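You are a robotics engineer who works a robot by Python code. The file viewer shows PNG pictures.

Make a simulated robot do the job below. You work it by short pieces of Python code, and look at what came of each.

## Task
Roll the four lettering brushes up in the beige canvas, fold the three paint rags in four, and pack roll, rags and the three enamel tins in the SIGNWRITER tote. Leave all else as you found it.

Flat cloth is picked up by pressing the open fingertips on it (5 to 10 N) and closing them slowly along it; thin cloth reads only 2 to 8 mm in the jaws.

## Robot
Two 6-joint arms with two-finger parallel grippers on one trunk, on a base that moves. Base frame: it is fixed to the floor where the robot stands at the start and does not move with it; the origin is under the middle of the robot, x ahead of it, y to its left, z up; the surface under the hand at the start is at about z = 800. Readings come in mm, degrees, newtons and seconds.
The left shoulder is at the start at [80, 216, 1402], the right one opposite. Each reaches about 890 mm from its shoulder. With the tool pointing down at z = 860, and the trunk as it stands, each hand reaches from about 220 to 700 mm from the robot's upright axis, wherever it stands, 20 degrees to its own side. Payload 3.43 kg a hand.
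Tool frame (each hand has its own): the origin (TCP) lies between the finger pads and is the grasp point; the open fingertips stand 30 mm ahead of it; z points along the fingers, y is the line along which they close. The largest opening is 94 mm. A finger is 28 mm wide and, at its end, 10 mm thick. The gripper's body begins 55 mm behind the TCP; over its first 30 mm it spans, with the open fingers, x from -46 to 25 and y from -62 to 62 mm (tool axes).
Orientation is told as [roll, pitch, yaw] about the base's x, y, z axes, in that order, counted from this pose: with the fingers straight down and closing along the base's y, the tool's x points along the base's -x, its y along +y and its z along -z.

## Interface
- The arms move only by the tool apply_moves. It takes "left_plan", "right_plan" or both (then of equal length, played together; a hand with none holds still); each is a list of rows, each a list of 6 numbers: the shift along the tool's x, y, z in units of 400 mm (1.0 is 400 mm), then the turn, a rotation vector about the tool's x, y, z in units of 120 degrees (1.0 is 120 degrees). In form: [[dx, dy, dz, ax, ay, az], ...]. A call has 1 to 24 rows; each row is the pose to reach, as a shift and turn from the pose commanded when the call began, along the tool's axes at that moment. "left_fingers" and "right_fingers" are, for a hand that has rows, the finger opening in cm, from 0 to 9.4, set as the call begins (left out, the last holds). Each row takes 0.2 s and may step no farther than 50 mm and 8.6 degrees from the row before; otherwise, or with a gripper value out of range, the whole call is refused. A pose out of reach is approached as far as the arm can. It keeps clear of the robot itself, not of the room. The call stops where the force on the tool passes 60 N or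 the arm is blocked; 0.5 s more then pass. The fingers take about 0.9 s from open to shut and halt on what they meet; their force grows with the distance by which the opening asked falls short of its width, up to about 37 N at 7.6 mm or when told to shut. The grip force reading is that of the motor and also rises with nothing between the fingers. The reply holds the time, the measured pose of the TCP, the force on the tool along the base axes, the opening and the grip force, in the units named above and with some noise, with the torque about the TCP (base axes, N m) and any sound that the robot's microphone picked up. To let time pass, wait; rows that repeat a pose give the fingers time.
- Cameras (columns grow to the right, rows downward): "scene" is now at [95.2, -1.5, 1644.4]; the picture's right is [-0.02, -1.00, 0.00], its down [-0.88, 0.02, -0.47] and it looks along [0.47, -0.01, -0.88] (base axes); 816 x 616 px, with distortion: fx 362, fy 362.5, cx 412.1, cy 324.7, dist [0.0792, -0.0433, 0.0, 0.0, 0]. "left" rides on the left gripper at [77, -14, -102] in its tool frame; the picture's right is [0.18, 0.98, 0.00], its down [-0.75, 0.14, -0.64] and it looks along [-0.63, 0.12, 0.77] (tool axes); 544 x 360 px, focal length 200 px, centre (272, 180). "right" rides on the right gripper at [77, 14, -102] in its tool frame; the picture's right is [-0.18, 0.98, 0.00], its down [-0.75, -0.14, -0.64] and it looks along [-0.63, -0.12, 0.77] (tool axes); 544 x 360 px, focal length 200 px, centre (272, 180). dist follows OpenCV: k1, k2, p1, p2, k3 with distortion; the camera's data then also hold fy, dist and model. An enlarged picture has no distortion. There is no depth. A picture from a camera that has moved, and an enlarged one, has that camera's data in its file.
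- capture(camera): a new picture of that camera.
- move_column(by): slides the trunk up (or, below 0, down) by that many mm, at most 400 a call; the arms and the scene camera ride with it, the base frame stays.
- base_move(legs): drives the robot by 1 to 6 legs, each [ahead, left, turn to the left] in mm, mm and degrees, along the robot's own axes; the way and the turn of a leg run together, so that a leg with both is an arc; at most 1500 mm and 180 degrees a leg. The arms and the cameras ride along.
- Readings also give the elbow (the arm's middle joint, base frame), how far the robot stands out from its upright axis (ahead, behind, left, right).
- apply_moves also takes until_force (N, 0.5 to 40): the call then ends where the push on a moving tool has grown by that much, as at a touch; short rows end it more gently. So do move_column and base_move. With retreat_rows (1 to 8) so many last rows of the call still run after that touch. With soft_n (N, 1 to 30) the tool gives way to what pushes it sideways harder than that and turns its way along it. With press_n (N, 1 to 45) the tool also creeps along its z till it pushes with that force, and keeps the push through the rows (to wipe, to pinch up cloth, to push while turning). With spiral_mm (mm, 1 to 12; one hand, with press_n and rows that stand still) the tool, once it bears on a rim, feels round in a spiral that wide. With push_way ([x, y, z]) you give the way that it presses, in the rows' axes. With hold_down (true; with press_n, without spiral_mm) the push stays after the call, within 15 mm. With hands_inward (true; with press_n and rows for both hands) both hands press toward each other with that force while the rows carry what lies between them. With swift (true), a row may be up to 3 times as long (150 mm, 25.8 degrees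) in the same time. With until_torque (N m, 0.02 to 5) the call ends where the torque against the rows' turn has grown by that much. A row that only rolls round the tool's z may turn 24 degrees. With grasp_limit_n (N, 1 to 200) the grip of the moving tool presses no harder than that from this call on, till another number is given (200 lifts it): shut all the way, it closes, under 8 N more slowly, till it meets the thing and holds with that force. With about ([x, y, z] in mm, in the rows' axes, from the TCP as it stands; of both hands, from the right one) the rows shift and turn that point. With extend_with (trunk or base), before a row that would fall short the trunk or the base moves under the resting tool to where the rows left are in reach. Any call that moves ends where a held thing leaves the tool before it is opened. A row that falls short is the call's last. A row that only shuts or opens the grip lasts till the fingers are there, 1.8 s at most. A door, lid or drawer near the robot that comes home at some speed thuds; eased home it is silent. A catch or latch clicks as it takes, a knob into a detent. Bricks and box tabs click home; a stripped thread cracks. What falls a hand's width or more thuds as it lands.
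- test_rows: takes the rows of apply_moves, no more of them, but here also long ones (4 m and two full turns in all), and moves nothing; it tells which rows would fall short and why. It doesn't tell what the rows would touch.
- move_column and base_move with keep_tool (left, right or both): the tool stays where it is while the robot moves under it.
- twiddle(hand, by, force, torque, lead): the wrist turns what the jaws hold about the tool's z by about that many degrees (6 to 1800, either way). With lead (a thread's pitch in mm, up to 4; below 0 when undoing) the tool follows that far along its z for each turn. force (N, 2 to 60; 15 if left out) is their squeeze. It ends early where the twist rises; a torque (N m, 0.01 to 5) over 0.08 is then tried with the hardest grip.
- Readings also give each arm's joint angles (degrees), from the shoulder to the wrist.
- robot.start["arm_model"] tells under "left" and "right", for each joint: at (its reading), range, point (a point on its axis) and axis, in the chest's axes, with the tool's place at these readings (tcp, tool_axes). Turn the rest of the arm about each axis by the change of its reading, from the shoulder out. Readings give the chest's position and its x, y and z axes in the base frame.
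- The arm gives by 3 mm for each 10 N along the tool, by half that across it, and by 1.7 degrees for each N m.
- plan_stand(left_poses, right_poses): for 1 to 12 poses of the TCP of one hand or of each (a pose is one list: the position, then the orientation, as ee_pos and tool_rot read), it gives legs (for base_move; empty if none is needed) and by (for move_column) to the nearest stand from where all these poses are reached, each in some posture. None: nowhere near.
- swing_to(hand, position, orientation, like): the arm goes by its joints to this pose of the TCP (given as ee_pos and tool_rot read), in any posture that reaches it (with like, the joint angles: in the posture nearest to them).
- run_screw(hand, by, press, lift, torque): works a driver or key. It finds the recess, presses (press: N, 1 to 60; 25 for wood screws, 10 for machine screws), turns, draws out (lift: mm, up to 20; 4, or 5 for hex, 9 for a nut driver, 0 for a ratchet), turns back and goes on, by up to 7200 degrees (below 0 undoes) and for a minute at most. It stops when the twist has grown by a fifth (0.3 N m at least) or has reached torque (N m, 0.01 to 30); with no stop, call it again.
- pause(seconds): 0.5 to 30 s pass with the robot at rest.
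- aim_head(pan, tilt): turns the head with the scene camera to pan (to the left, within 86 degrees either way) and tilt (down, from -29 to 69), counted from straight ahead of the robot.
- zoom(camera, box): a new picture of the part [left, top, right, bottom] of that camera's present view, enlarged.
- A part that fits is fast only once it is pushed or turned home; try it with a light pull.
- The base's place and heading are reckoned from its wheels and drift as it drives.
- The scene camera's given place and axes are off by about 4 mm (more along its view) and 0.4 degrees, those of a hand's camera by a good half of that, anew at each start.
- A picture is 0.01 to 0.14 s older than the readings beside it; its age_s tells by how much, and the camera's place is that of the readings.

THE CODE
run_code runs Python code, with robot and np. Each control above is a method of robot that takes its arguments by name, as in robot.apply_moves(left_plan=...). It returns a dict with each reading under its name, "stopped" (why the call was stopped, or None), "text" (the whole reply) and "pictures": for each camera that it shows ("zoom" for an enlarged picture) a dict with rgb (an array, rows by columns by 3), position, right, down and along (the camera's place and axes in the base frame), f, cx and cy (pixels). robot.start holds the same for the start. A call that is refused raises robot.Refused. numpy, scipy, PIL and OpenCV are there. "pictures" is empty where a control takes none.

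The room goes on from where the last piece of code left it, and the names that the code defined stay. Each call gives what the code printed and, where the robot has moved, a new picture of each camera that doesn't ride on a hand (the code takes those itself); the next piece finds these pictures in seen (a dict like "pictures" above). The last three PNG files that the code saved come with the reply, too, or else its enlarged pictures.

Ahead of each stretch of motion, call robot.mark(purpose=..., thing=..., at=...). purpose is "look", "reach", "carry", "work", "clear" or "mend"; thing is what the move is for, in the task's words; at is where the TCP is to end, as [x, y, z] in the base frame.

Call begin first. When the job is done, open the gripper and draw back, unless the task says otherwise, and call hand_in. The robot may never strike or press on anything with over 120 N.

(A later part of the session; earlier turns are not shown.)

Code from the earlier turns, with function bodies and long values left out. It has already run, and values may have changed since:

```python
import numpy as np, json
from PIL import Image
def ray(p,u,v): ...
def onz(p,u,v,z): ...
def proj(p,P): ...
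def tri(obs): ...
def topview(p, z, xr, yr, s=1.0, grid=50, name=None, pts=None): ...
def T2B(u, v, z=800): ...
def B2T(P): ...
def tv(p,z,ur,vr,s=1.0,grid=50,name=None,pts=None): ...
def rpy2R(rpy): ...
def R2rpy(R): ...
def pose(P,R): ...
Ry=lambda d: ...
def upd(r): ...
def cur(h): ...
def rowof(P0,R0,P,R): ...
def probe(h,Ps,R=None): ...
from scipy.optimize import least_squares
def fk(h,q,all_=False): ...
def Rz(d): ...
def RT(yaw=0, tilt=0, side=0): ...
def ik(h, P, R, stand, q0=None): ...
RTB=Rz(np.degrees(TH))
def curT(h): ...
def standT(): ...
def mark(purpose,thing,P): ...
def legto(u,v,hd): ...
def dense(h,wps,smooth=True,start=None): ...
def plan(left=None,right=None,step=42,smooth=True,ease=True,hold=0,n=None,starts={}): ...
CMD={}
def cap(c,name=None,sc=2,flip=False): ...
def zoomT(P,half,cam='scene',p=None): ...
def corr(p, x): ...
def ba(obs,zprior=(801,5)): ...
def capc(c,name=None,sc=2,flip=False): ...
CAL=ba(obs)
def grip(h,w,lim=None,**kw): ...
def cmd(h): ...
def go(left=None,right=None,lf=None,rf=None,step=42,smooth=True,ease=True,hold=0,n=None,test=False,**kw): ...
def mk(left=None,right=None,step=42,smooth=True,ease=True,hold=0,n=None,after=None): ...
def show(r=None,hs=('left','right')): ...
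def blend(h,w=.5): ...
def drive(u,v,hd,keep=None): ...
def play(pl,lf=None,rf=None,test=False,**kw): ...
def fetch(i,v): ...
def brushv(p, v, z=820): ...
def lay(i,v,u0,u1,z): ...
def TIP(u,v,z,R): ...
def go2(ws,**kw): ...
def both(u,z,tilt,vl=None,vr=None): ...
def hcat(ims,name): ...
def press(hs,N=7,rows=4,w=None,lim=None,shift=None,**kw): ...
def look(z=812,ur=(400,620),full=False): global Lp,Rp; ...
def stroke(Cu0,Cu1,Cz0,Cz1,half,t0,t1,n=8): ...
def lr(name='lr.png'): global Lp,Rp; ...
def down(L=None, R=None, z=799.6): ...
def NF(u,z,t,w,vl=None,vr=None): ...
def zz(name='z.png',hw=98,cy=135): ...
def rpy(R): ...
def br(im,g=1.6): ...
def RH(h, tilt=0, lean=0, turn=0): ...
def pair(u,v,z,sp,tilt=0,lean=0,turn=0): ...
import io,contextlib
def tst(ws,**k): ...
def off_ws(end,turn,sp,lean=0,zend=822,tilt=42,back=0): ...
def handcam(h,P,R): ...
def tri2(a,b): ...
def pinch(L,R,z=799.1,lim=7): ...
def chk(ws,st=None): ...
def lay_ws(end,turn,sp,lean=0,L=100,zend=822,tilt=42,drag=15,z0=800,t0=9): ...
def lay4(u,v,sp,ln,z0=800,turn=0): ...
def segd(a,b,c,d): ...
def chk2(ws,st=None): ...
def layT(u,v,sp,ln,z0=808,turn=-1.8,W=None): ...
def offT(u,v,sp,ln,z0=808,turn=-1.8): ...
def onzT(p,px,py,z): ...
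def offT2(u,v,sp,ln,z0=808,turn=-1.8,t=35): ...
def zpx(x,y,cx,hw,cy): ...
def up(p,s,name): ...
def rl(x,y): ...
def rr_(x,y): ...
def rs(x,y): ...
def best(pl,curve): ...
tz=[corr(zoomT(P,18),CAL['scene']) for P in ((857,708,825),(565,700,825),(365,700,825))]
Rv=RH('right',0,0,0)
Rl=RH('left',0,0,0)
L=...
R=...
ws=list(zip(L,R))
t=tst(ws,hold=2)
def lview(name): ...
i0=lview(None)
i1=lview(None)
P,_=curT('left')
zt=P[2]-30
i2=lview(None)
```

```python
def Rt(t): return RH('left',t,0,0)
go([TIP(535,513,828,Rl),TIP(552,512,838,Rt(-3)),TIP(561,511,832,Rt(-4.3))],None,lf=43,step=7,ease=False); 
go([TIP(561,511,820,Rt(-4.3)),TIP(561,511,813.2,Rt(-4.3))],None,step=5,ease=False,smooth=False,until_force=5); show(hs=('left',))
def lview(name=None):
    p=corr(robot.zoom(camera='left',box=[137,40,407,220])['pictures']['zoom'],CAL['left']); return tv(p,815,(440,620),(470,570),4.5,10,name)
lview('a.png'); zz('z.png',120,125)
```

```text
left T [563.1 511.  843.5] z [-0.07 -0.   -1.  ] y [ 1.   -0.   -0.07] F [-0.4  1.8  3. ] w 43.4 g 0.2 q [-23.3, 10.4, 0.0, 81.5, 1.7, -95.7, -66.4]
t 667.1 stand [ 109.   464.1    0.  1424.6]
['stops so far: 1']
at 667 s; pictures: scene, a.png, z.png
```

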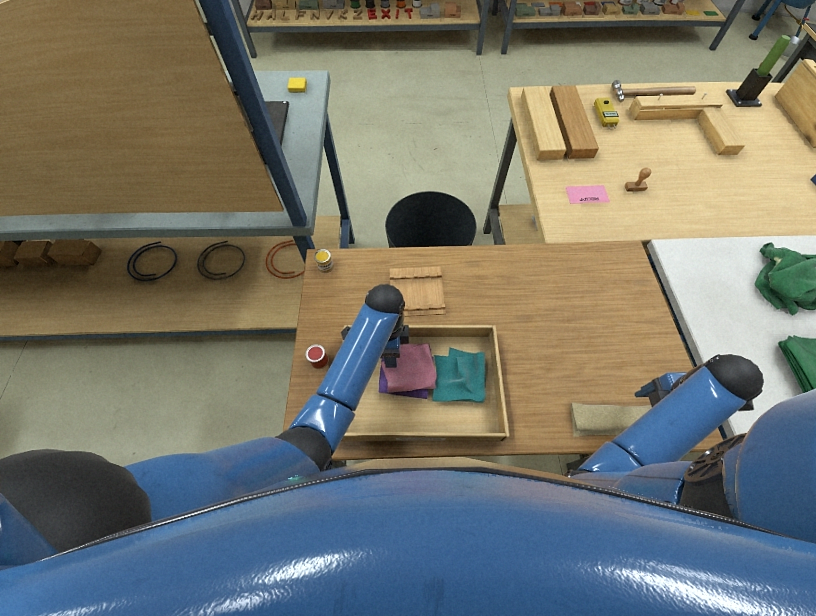

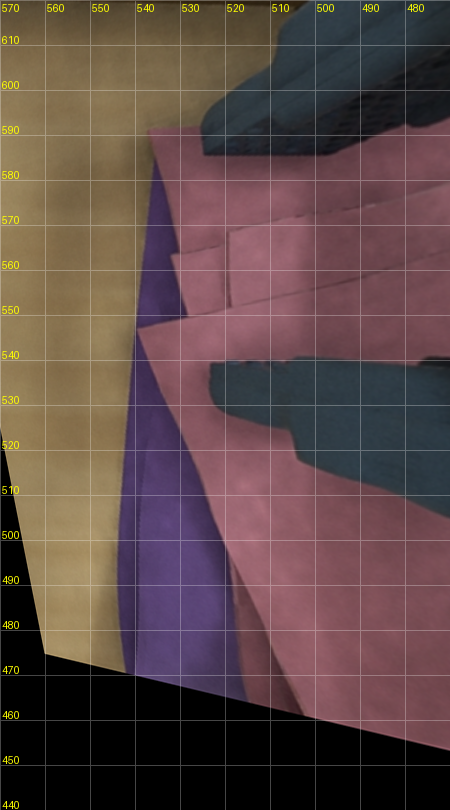

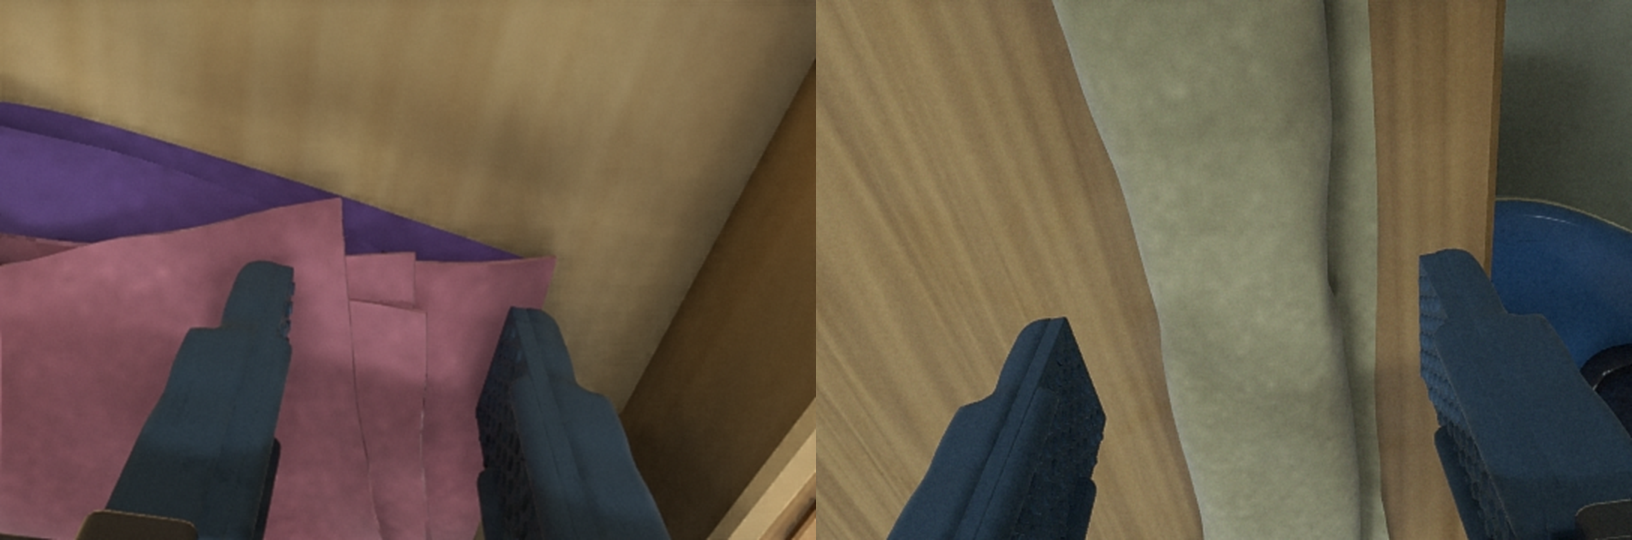

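```python
go([TIP(561,511,812.5,Rt(-5.5))],None,n=1,ease=False,smooth=False)
grip('left',31,7); show(hs=('left',))
lview('a.png'); zz('z.png',120,125)
```

```text
left T [564.6 510.8 843.1] z [-0.09 -0.   -1.  ] y [ 1.    0.   -0.09] F [-0.2  1.6  4.1] w 29.4 g 1.0 q [-23.0, 11.3, 0.0, 80.2, 2.2, -96.3, -66.7]
t 669.0 stand [ 109.   464.1    0.  1424.6]
['stops so far: 1']
at 669 s; pictures: scene, a.png, z.png
```

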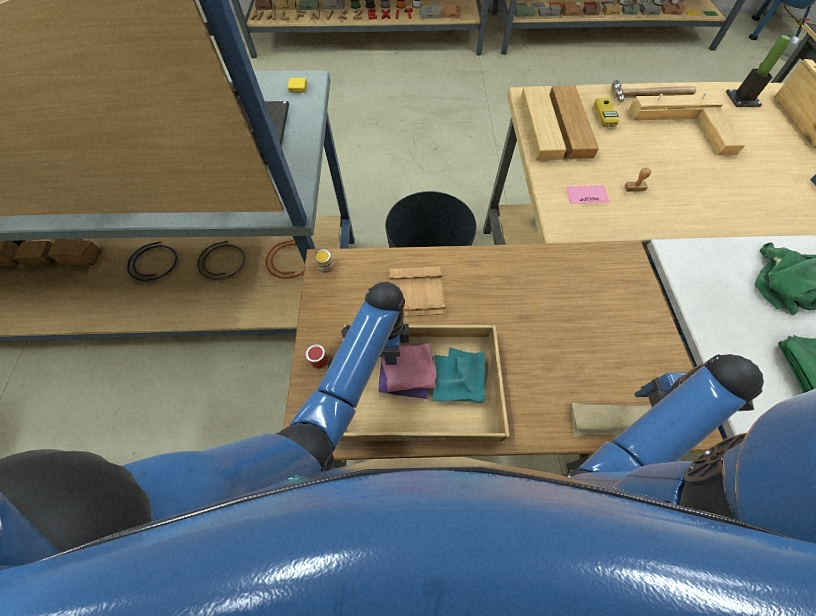

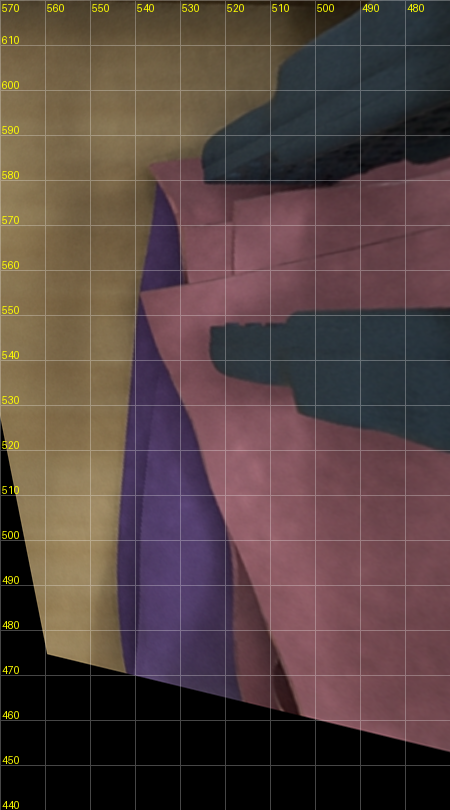

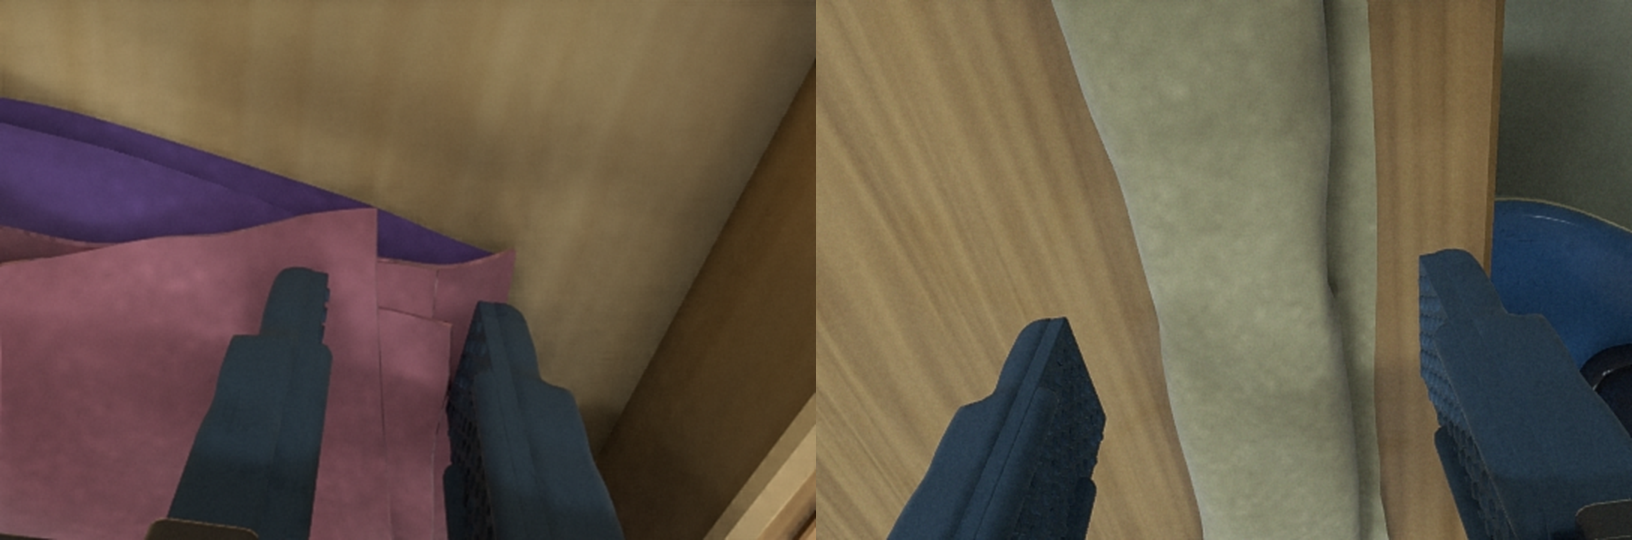

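```python
grip('left',23,7); i1=lview(); CMD.clear()
P,R_=curT('left')
go([(P+np.array([0,0,14.]),R_),(P+np.array([0,4,42.]),Rt(-2))],None,step=10,ease=False); show(hs=('left',))
hcat([i1,lview()],'a.png'); zz('z.png',120,125)
```

```text
left T [564.1 515.  883.9] z [-0.04  0.01 -1.  ] y [ 1.   -0.   -0.04] F [-1.3 -0.4  1.4] w 22.6 g 0.0 q [-23.2, 9.2, 0.0, 90.3, 0.7, -101.8, -66.5]
t 671.2 stand [ 109.   464.1    0.  1424.6]
['stops so far: 1']
at 671 s; pictures: scene, a.png, z.png
```

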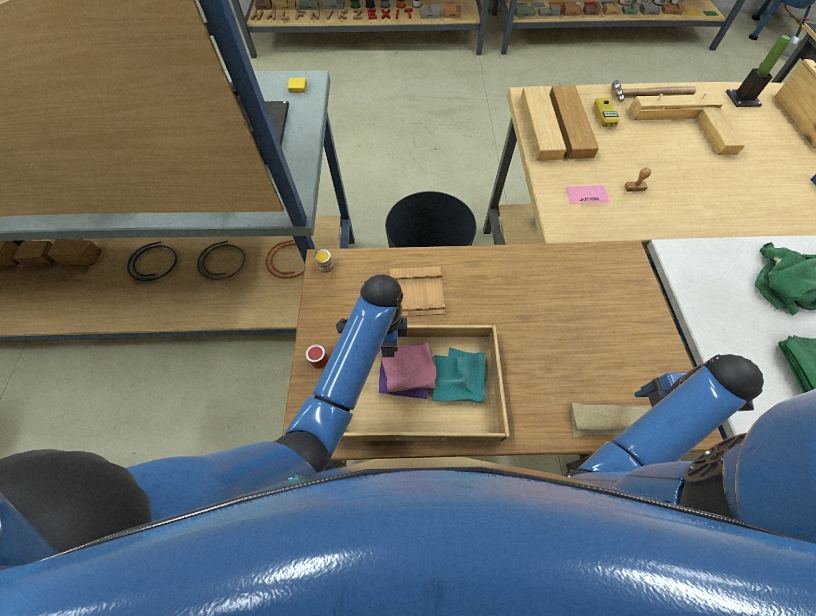

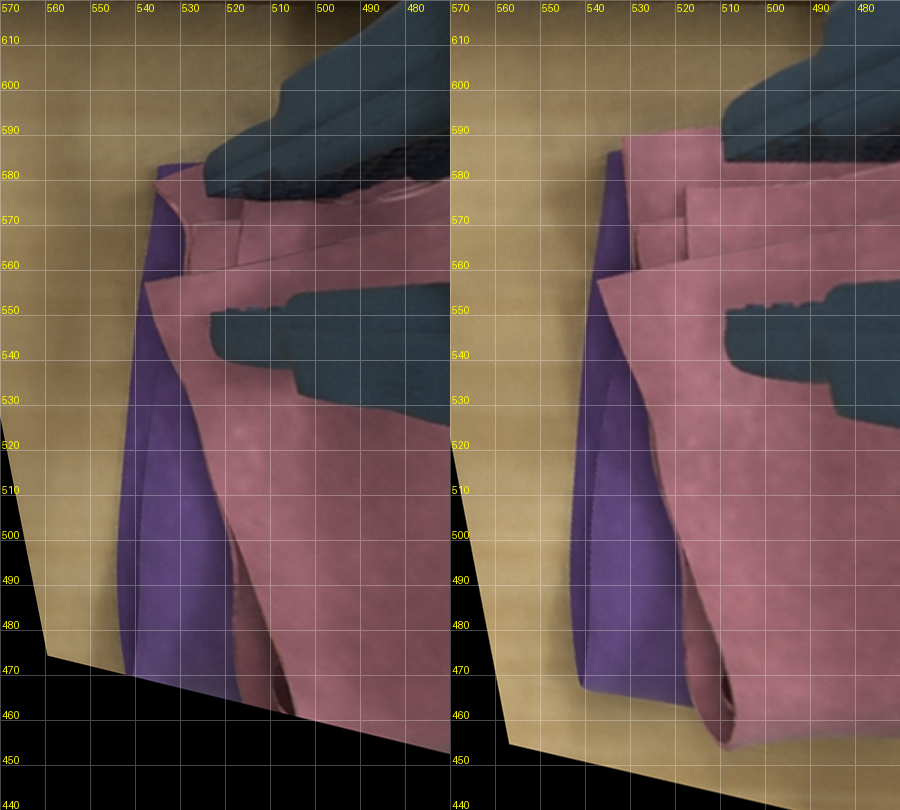

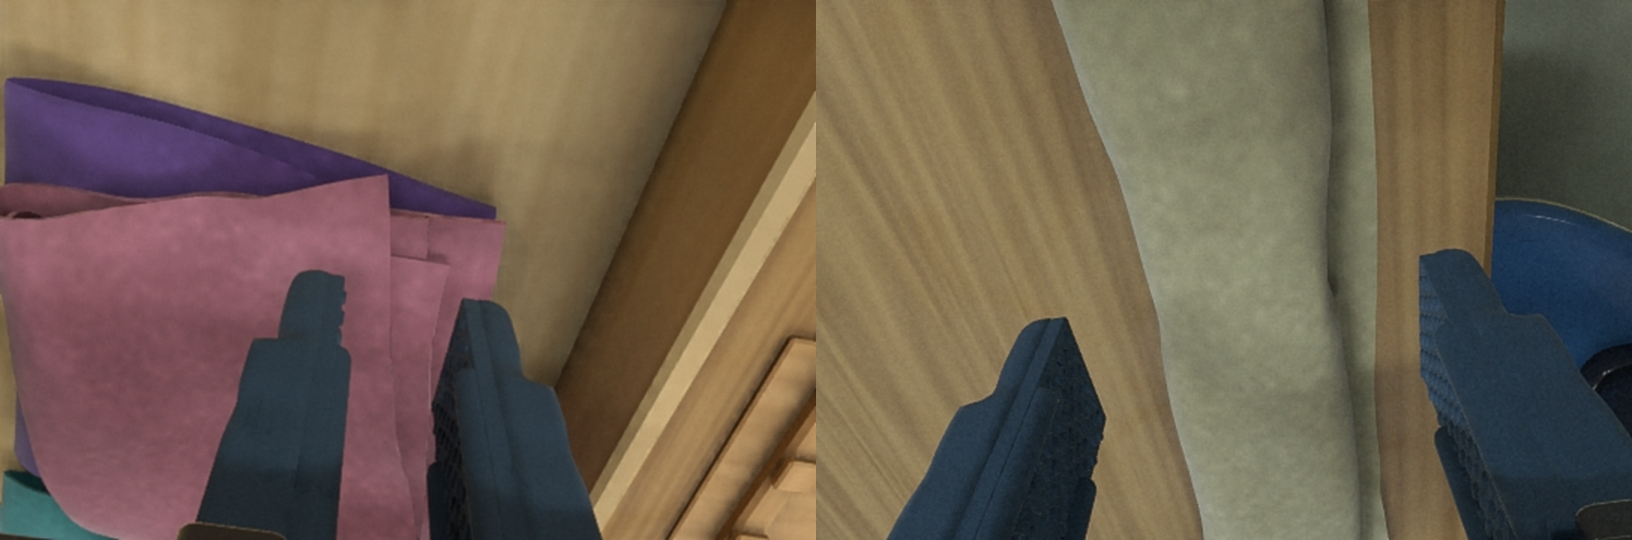

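```python
Rp=capc('right'); 
a=tv(Rp,812,(330,460),(-215,60),4.5,10); a.save('a.png')
def circ(p,c,r,z):
    t=np.linspace(0,2*np.pi,60); P=np.stack([c[0]+r*np.cos(t),c[1]+r*np.sin(t),np.full_like(t,z)],1)@RTB.T
    return proj(p,P)
# top rim and bottom rim points read from the enlarged scene pictures (544x408 scale)
k=816/544
obs={'yellow':(tz[0],[(217,128),(369,112),(300,63),(288,184)],[(400,212),(325,280)]),
     'red':(tz[1],[(752-544,157),(929-544,135),(850-544,69),(832-544,230)],[(967-544,207),(872-544,298)]),
     'black':(tz[2],[(1302-1088,140),(1504-1088,125),(1410-1088,34),(1395-1088,234)],[(1545-1088,160),(1440-1088,268)])}
TINS={}
for n,(p,top,bot) in obs.items():
    def f(x):
        e=[np.hypot(*(B2T(onz(p,a*k,b*k,x[3]))[:2]-x[:2]))-x[2] for a,b in top]
        e+=[np.hypot(*(B2T(onz(p,a*k,b*k,800.5))[:2]-x[:2]))-x[2] for a,b in bot]
        return e
    c=B2T(onz(p,np.mean([t[0] for t in top])*k,np.mean([t[1] for t in top])*k,850))
    s=least_squares(f,[c[0],c[1],21,850]); TINS[n]=s.x; print(n,s.x.round(1),np.round(s.fun,1))
```

```text
yellow [856.3 702.9  22.5 848.8] [-0.   0.1  0.  -0.  -0.1  0. ]
red [559.2 695.2  22.6 849.4] [ 0.1  0.2 -0.1 -0.1 -0.2  0.1]
black [365.9 693.8  23.1 846. ] [ 0.3  0.4 -0.3 -0.4 -0.1  0.2]
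at 671 s; pictures: a.png
```

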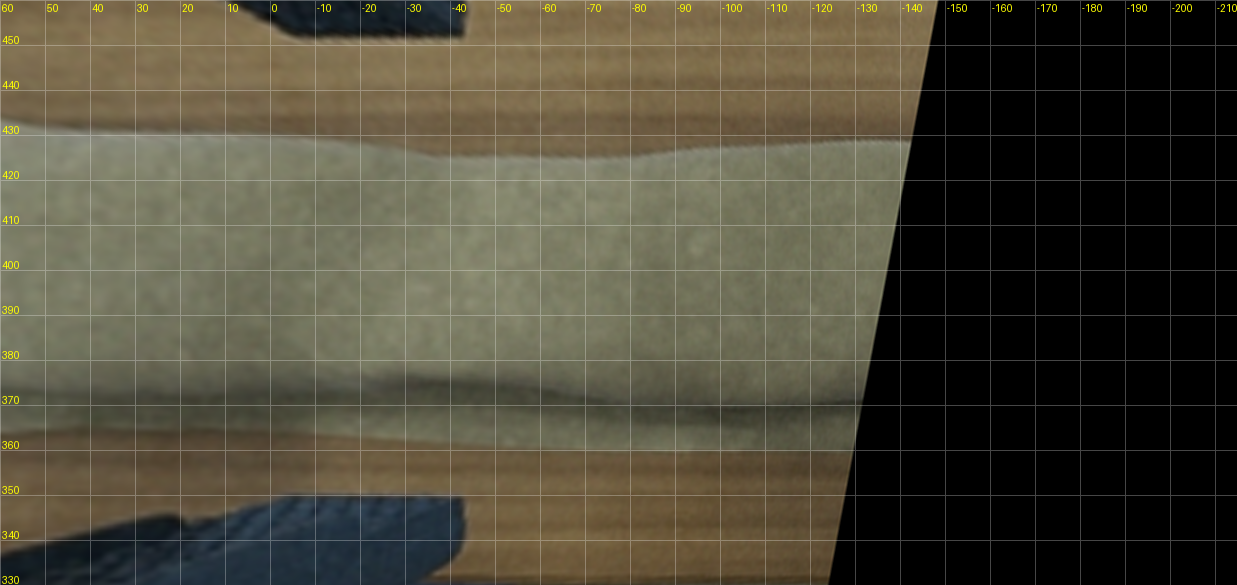

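```python
mark('reach','brush roll',(400,-48,831))
Rl=RH('left',0,0,0)
L=[TIP(563,545,882,Rl),TIP(562,640,892,Rl),TIP(562,695,878,Rl)]
R=[TIP(399,-48.5,842,Rv),TIP(400,-48,826,Rv),TIP(400,-48,812,Rv)]
t=tst(list(zip(L,R)),hold=2); print(t)
if t.startswith('every'):
    go(L,R,lf=66,rf=64,step=30,grasp_limit_n=200)
    go(None,[TIP(400,-48,805,Rv),TIP(400,-48,801.2,Rv)],rf=57,step=6,ease=False,smooth=False); show()
    zz('a.png',120,125)
    grip('right',0,7); show(hs=('right',)); grip('right',0,10); CMD['right']=None; show(hs=('right',))
    lr('b.png'); zz('z.png',120,125)
```

```text
every row is in reach
left T [561.3 695.3 907.5] z [ 0. -0. -1.] y [1.   0.01 0.  ] F [-2.2  0.6  1.6] w 65.8 g 0.1 q [2.9, 2.5, 0.0, 102.9, 0.1, -105.4, -92.2]
right T [399.9 -48.6 831.6] z [ 0.  0. -1.] y [-1.    0.01  0.  ] F [-1.  -0.9  0.1] w 56.7 g 0.1 q [54.5, 1.1, 0.0, 90.9, 0.0, -91.9, -144.5]
t 674.2 stand [ 109.   464.1    0.  1424.6]
['stops so far: 1']
right T [400.2 -48.6 831.5] z [-0.  0. -1.] y [-1.    0.01  0.  ] F [-0.8 -0.8  0.6] w 44.7 g 6.4 q [54.5, 1.1, 0.0, 90.8, -0.1, -92.0, -144.4]
t 675.6 stand [ 109.   464.1    0.  1424.6]
['stops so far: 1']
right T [400.2 -48.6 831.4] z [-0.  0. -1.] y [-1.    0.01  0.  ] F [-0.8 -0.7  0.7] w 44.7 g 6.6 q [54.4, 1.1, 0.0, 90.8, -0.1, -92.0, -144.4]
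t 675.9 stand [ 109.   464.1    0.  1424.6]
['stops so far: 1']
at 676 s; pictures: scene, a.png, b.png, z.png
```

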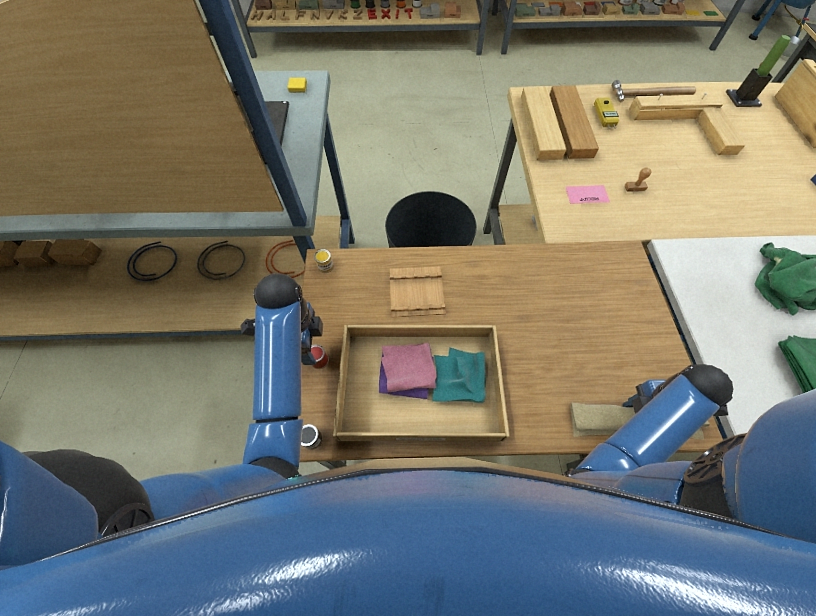

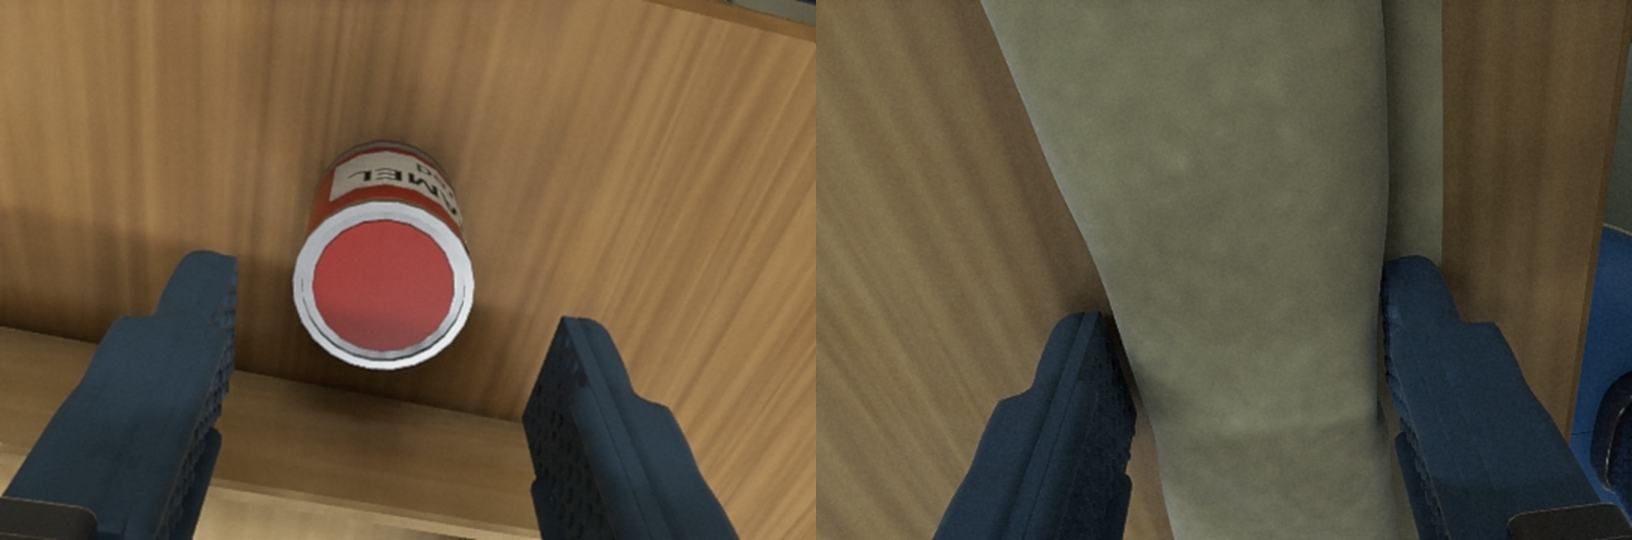

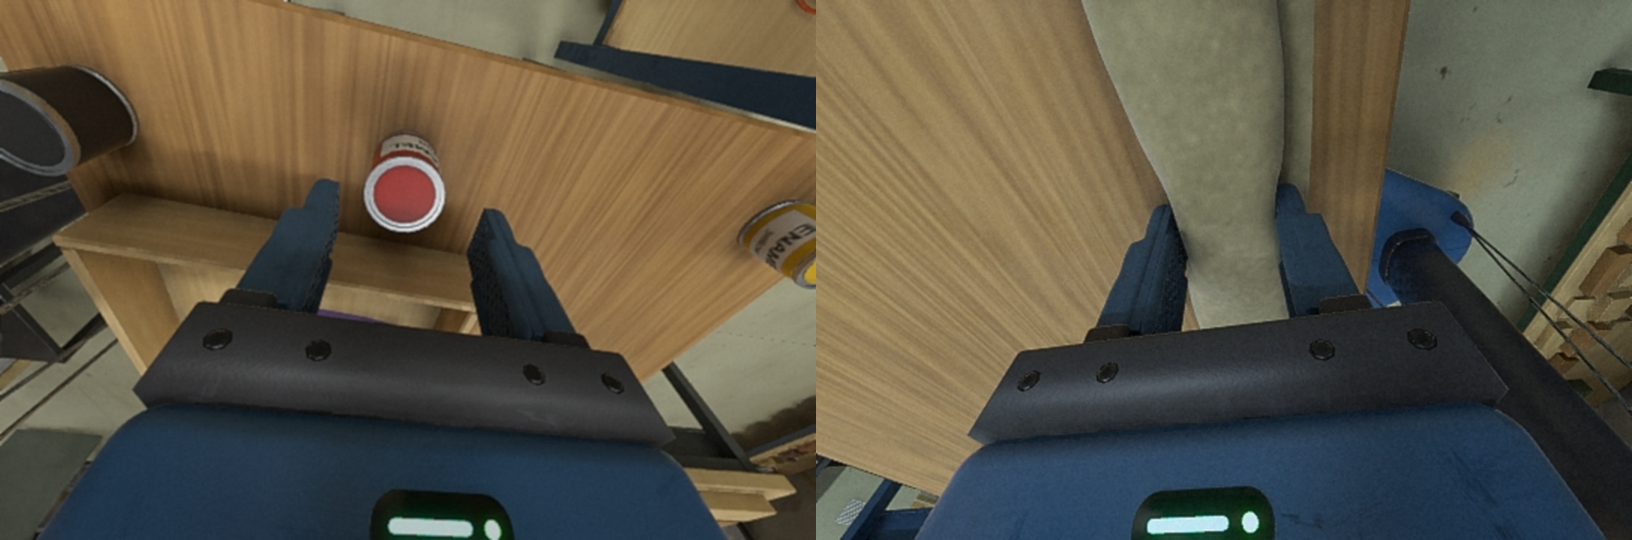

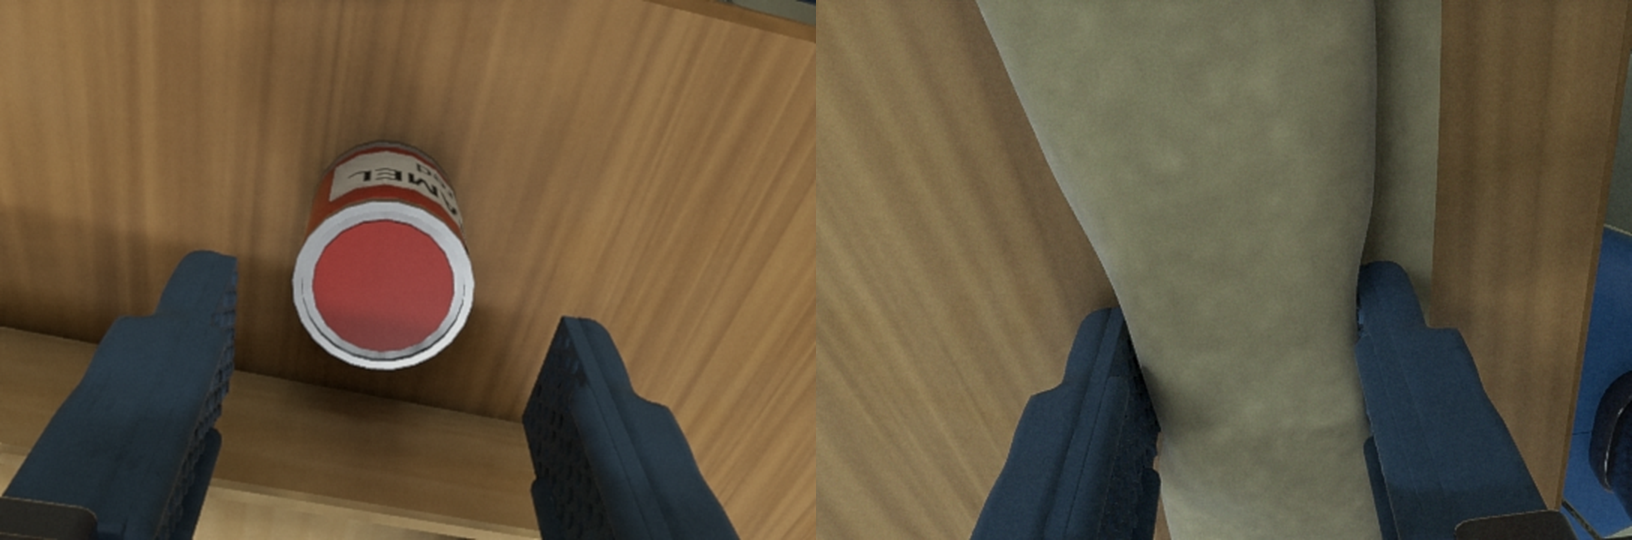

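```python
mark('carry','brush roll',(402,426,840))
go(None,[TIP(400,-48,806,Rv),TIP(400,-48,828,Rv)],rf=0,grasp_limit_n=10,step=6); show(hs=('right',))
lr('b.png')
z4=corr(zoomT((400,-50,830),62),CAL['scene']); tv(z4,840,(320,480),(-230,130),4,25,'a.png')
zt_=corr(zoomT((470,440,830),90),CAL['scene']); hcat([tv(zt_,862,(330,660),(220,660),1.8,25),tv(zt_,812,(330,660),(220,660),1.8,25)],'c.png')
```

```text
right T [400.1 -47.8 858.4] z [ 0.01 -0.   -1.  ] y [-1.   -0.   -0.01] F [-1.2 -1.  -2.5] w 44.9 g 7.2 q [54.6, 0.6, 0.0, 96.2, 0.3, -96.5, -145.0]
t 677.2 stand [ 109.   464.1    0.  1424.6]
['stops so far: 1']
at 677 s; pictures: scene, b.png, a.png, c.png
```

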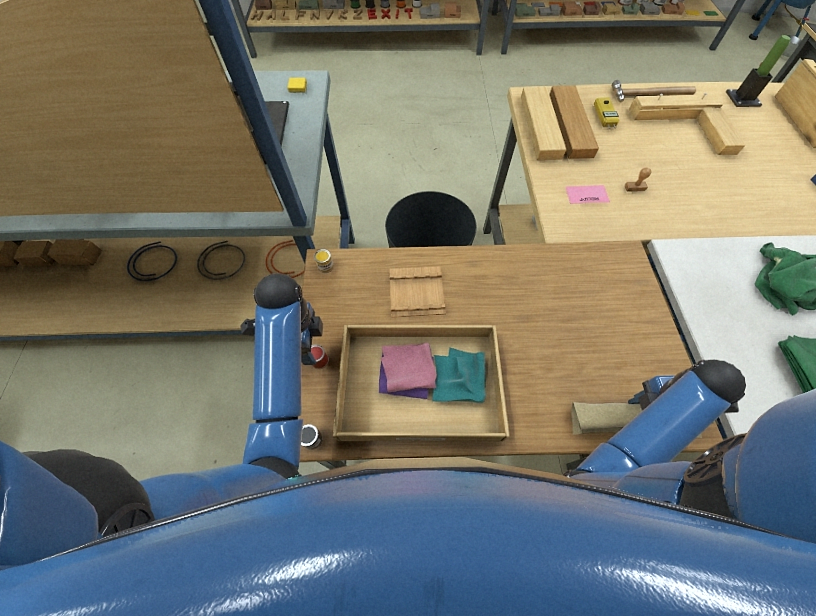

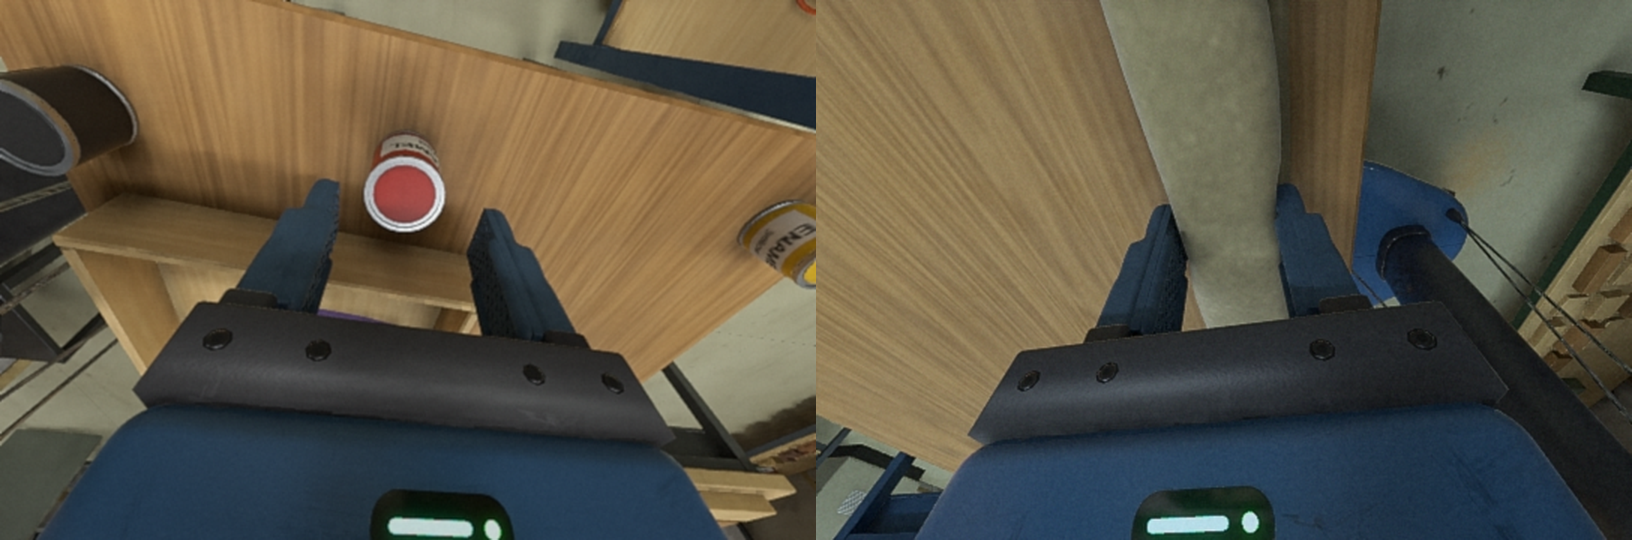

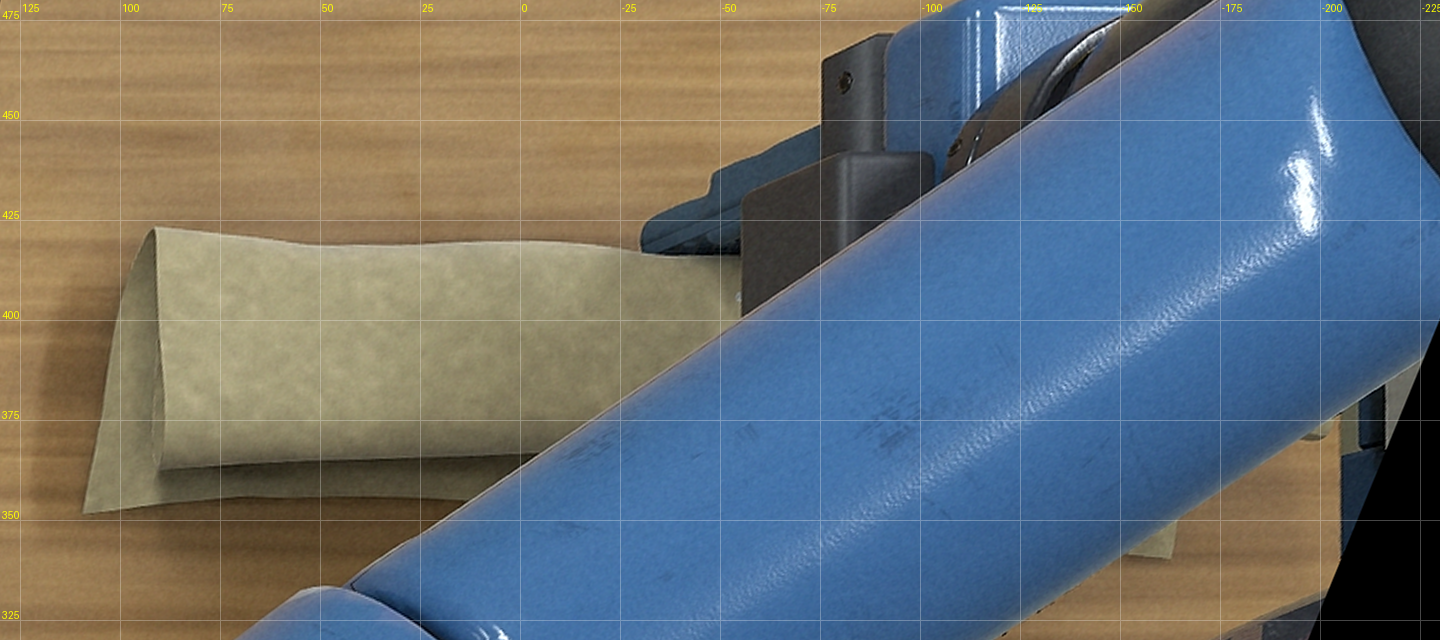

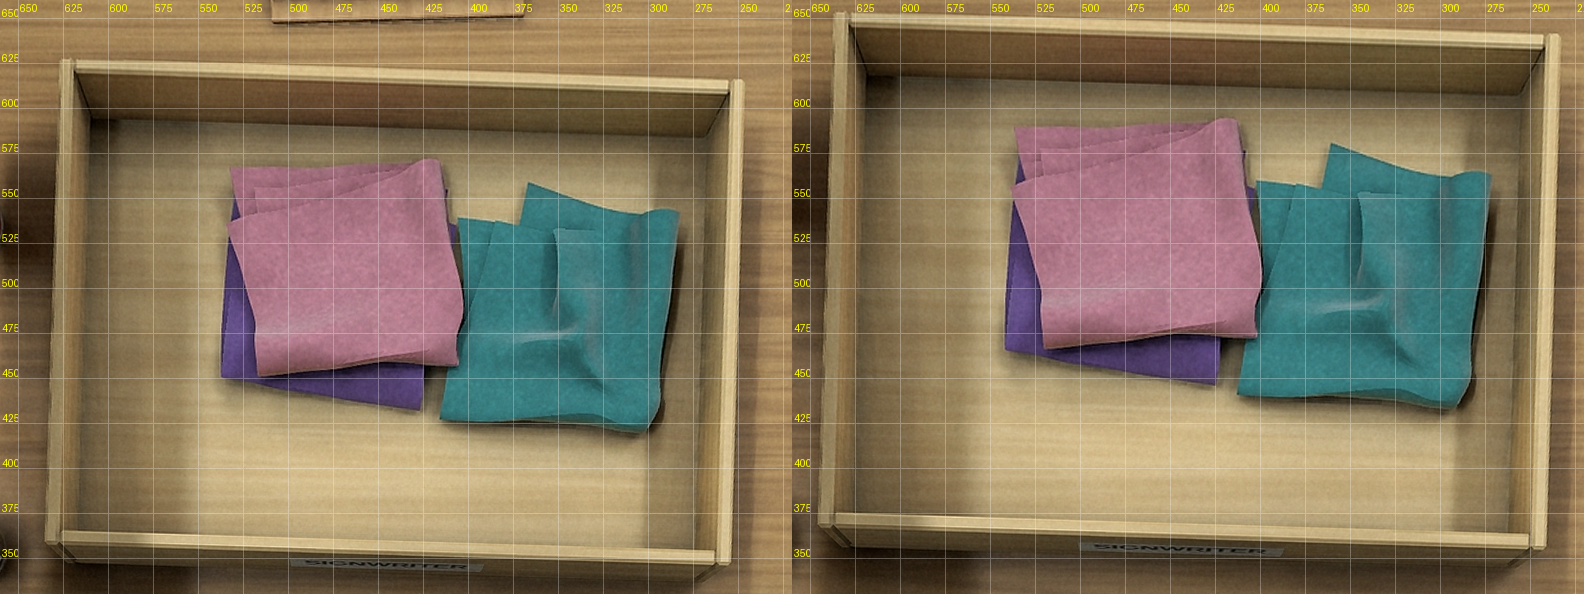

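```python
R2=RH('right',0,0,-1.8)
R=[TIP(402,-44,872,Rv),TIP(428,40,908,Rv),TIP(470,210,912,Rv),TIP(440,370,912,R2),TIP(408,428,908,R2)]
with contextlib.redirect_stdout(io.StringIO()): o_=go(None,R,step=30,hold=2,test=True)
print(o_['text'][:300])
if o_['text'].startswith('every'):
    go(None,R,step=26); show(hs=('right',)); lr('b.png')
    z4=corr(zoomT((410,440,900),80),CAL['scene']); Image.fromarray(z4['rgb']).resize((1224,918),Image.LANCZOS).save('a.png')
```

```text
every row is in reach
right T [406.1 428.4 937.4] z [ 0.01 -0.   -1.  ] y [-1.    0.02 -0.01] F [-0.4 -0.6 -0.7] w 44.9 g 6.8 q [-40.6, -10.4, 0.0, 121.8, -0.4, -111.1, -48.4]
t 682.3 stand [ 109.   464.1    0.  1424.6]
['stops so far: 1']
at 683 s; pictures: scene, b.png, a.png
```

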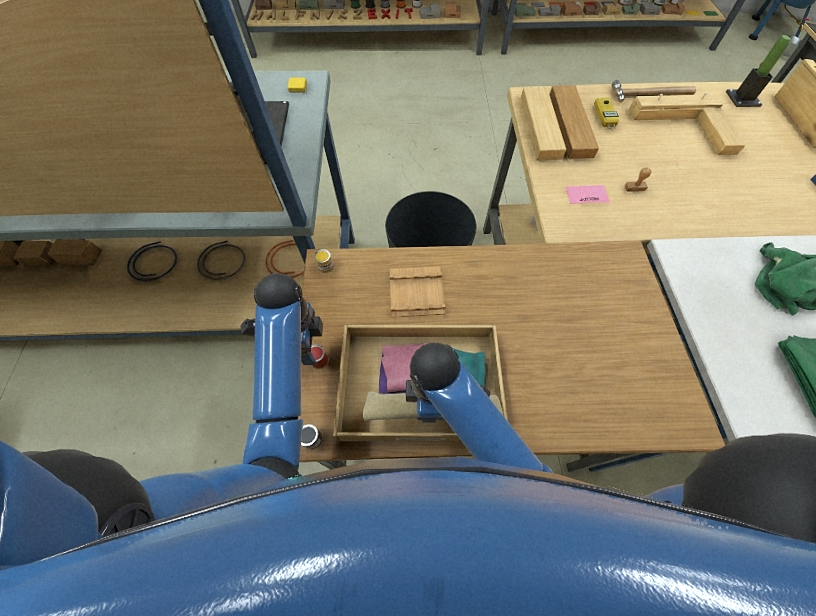

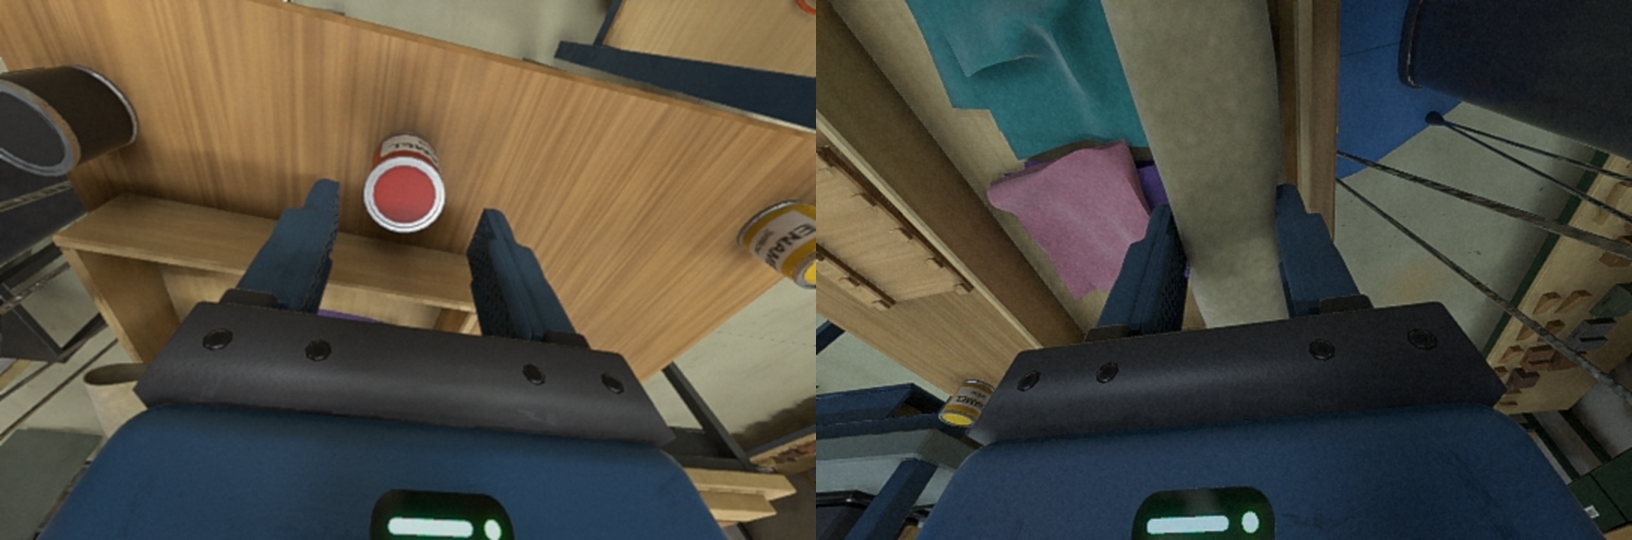

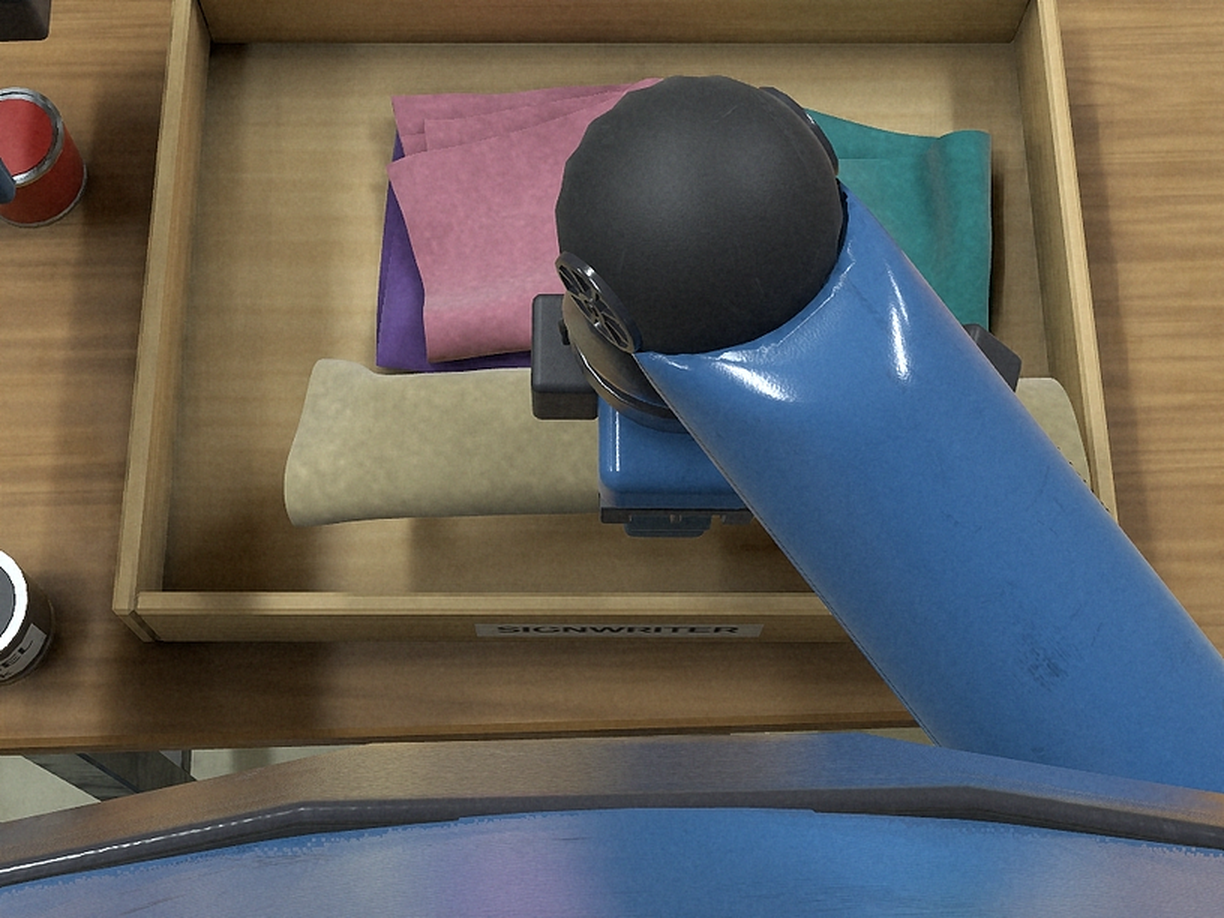

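```python
zl=corr(robot.zoom(camera='left',box=[10,195,160,295])['pictures']['zoom'],CAL['left'])
I=Image.fromarray(zl['rgb']).resize((1088,720),Image.LANCZOS).point(lambda x:min(255,int(255*(x/255)**.7))); I.save('a.png')
zr=corr(robot.zoom(camera='right',box=[170,0,380,140])['pictures']['zoom'],CAL['right'])
Image.fromarray(zr['rgb']).resize((1088,720),Image.LANCZOS).point(lambda x:min(255,int(255*(x/255)**.6))).save('b.png')
tv(z4,918,(330,470),(240,640),3.5,25,'c.png')
```

```text
at 683 s; pictures: a.png, b.png, c.png
```

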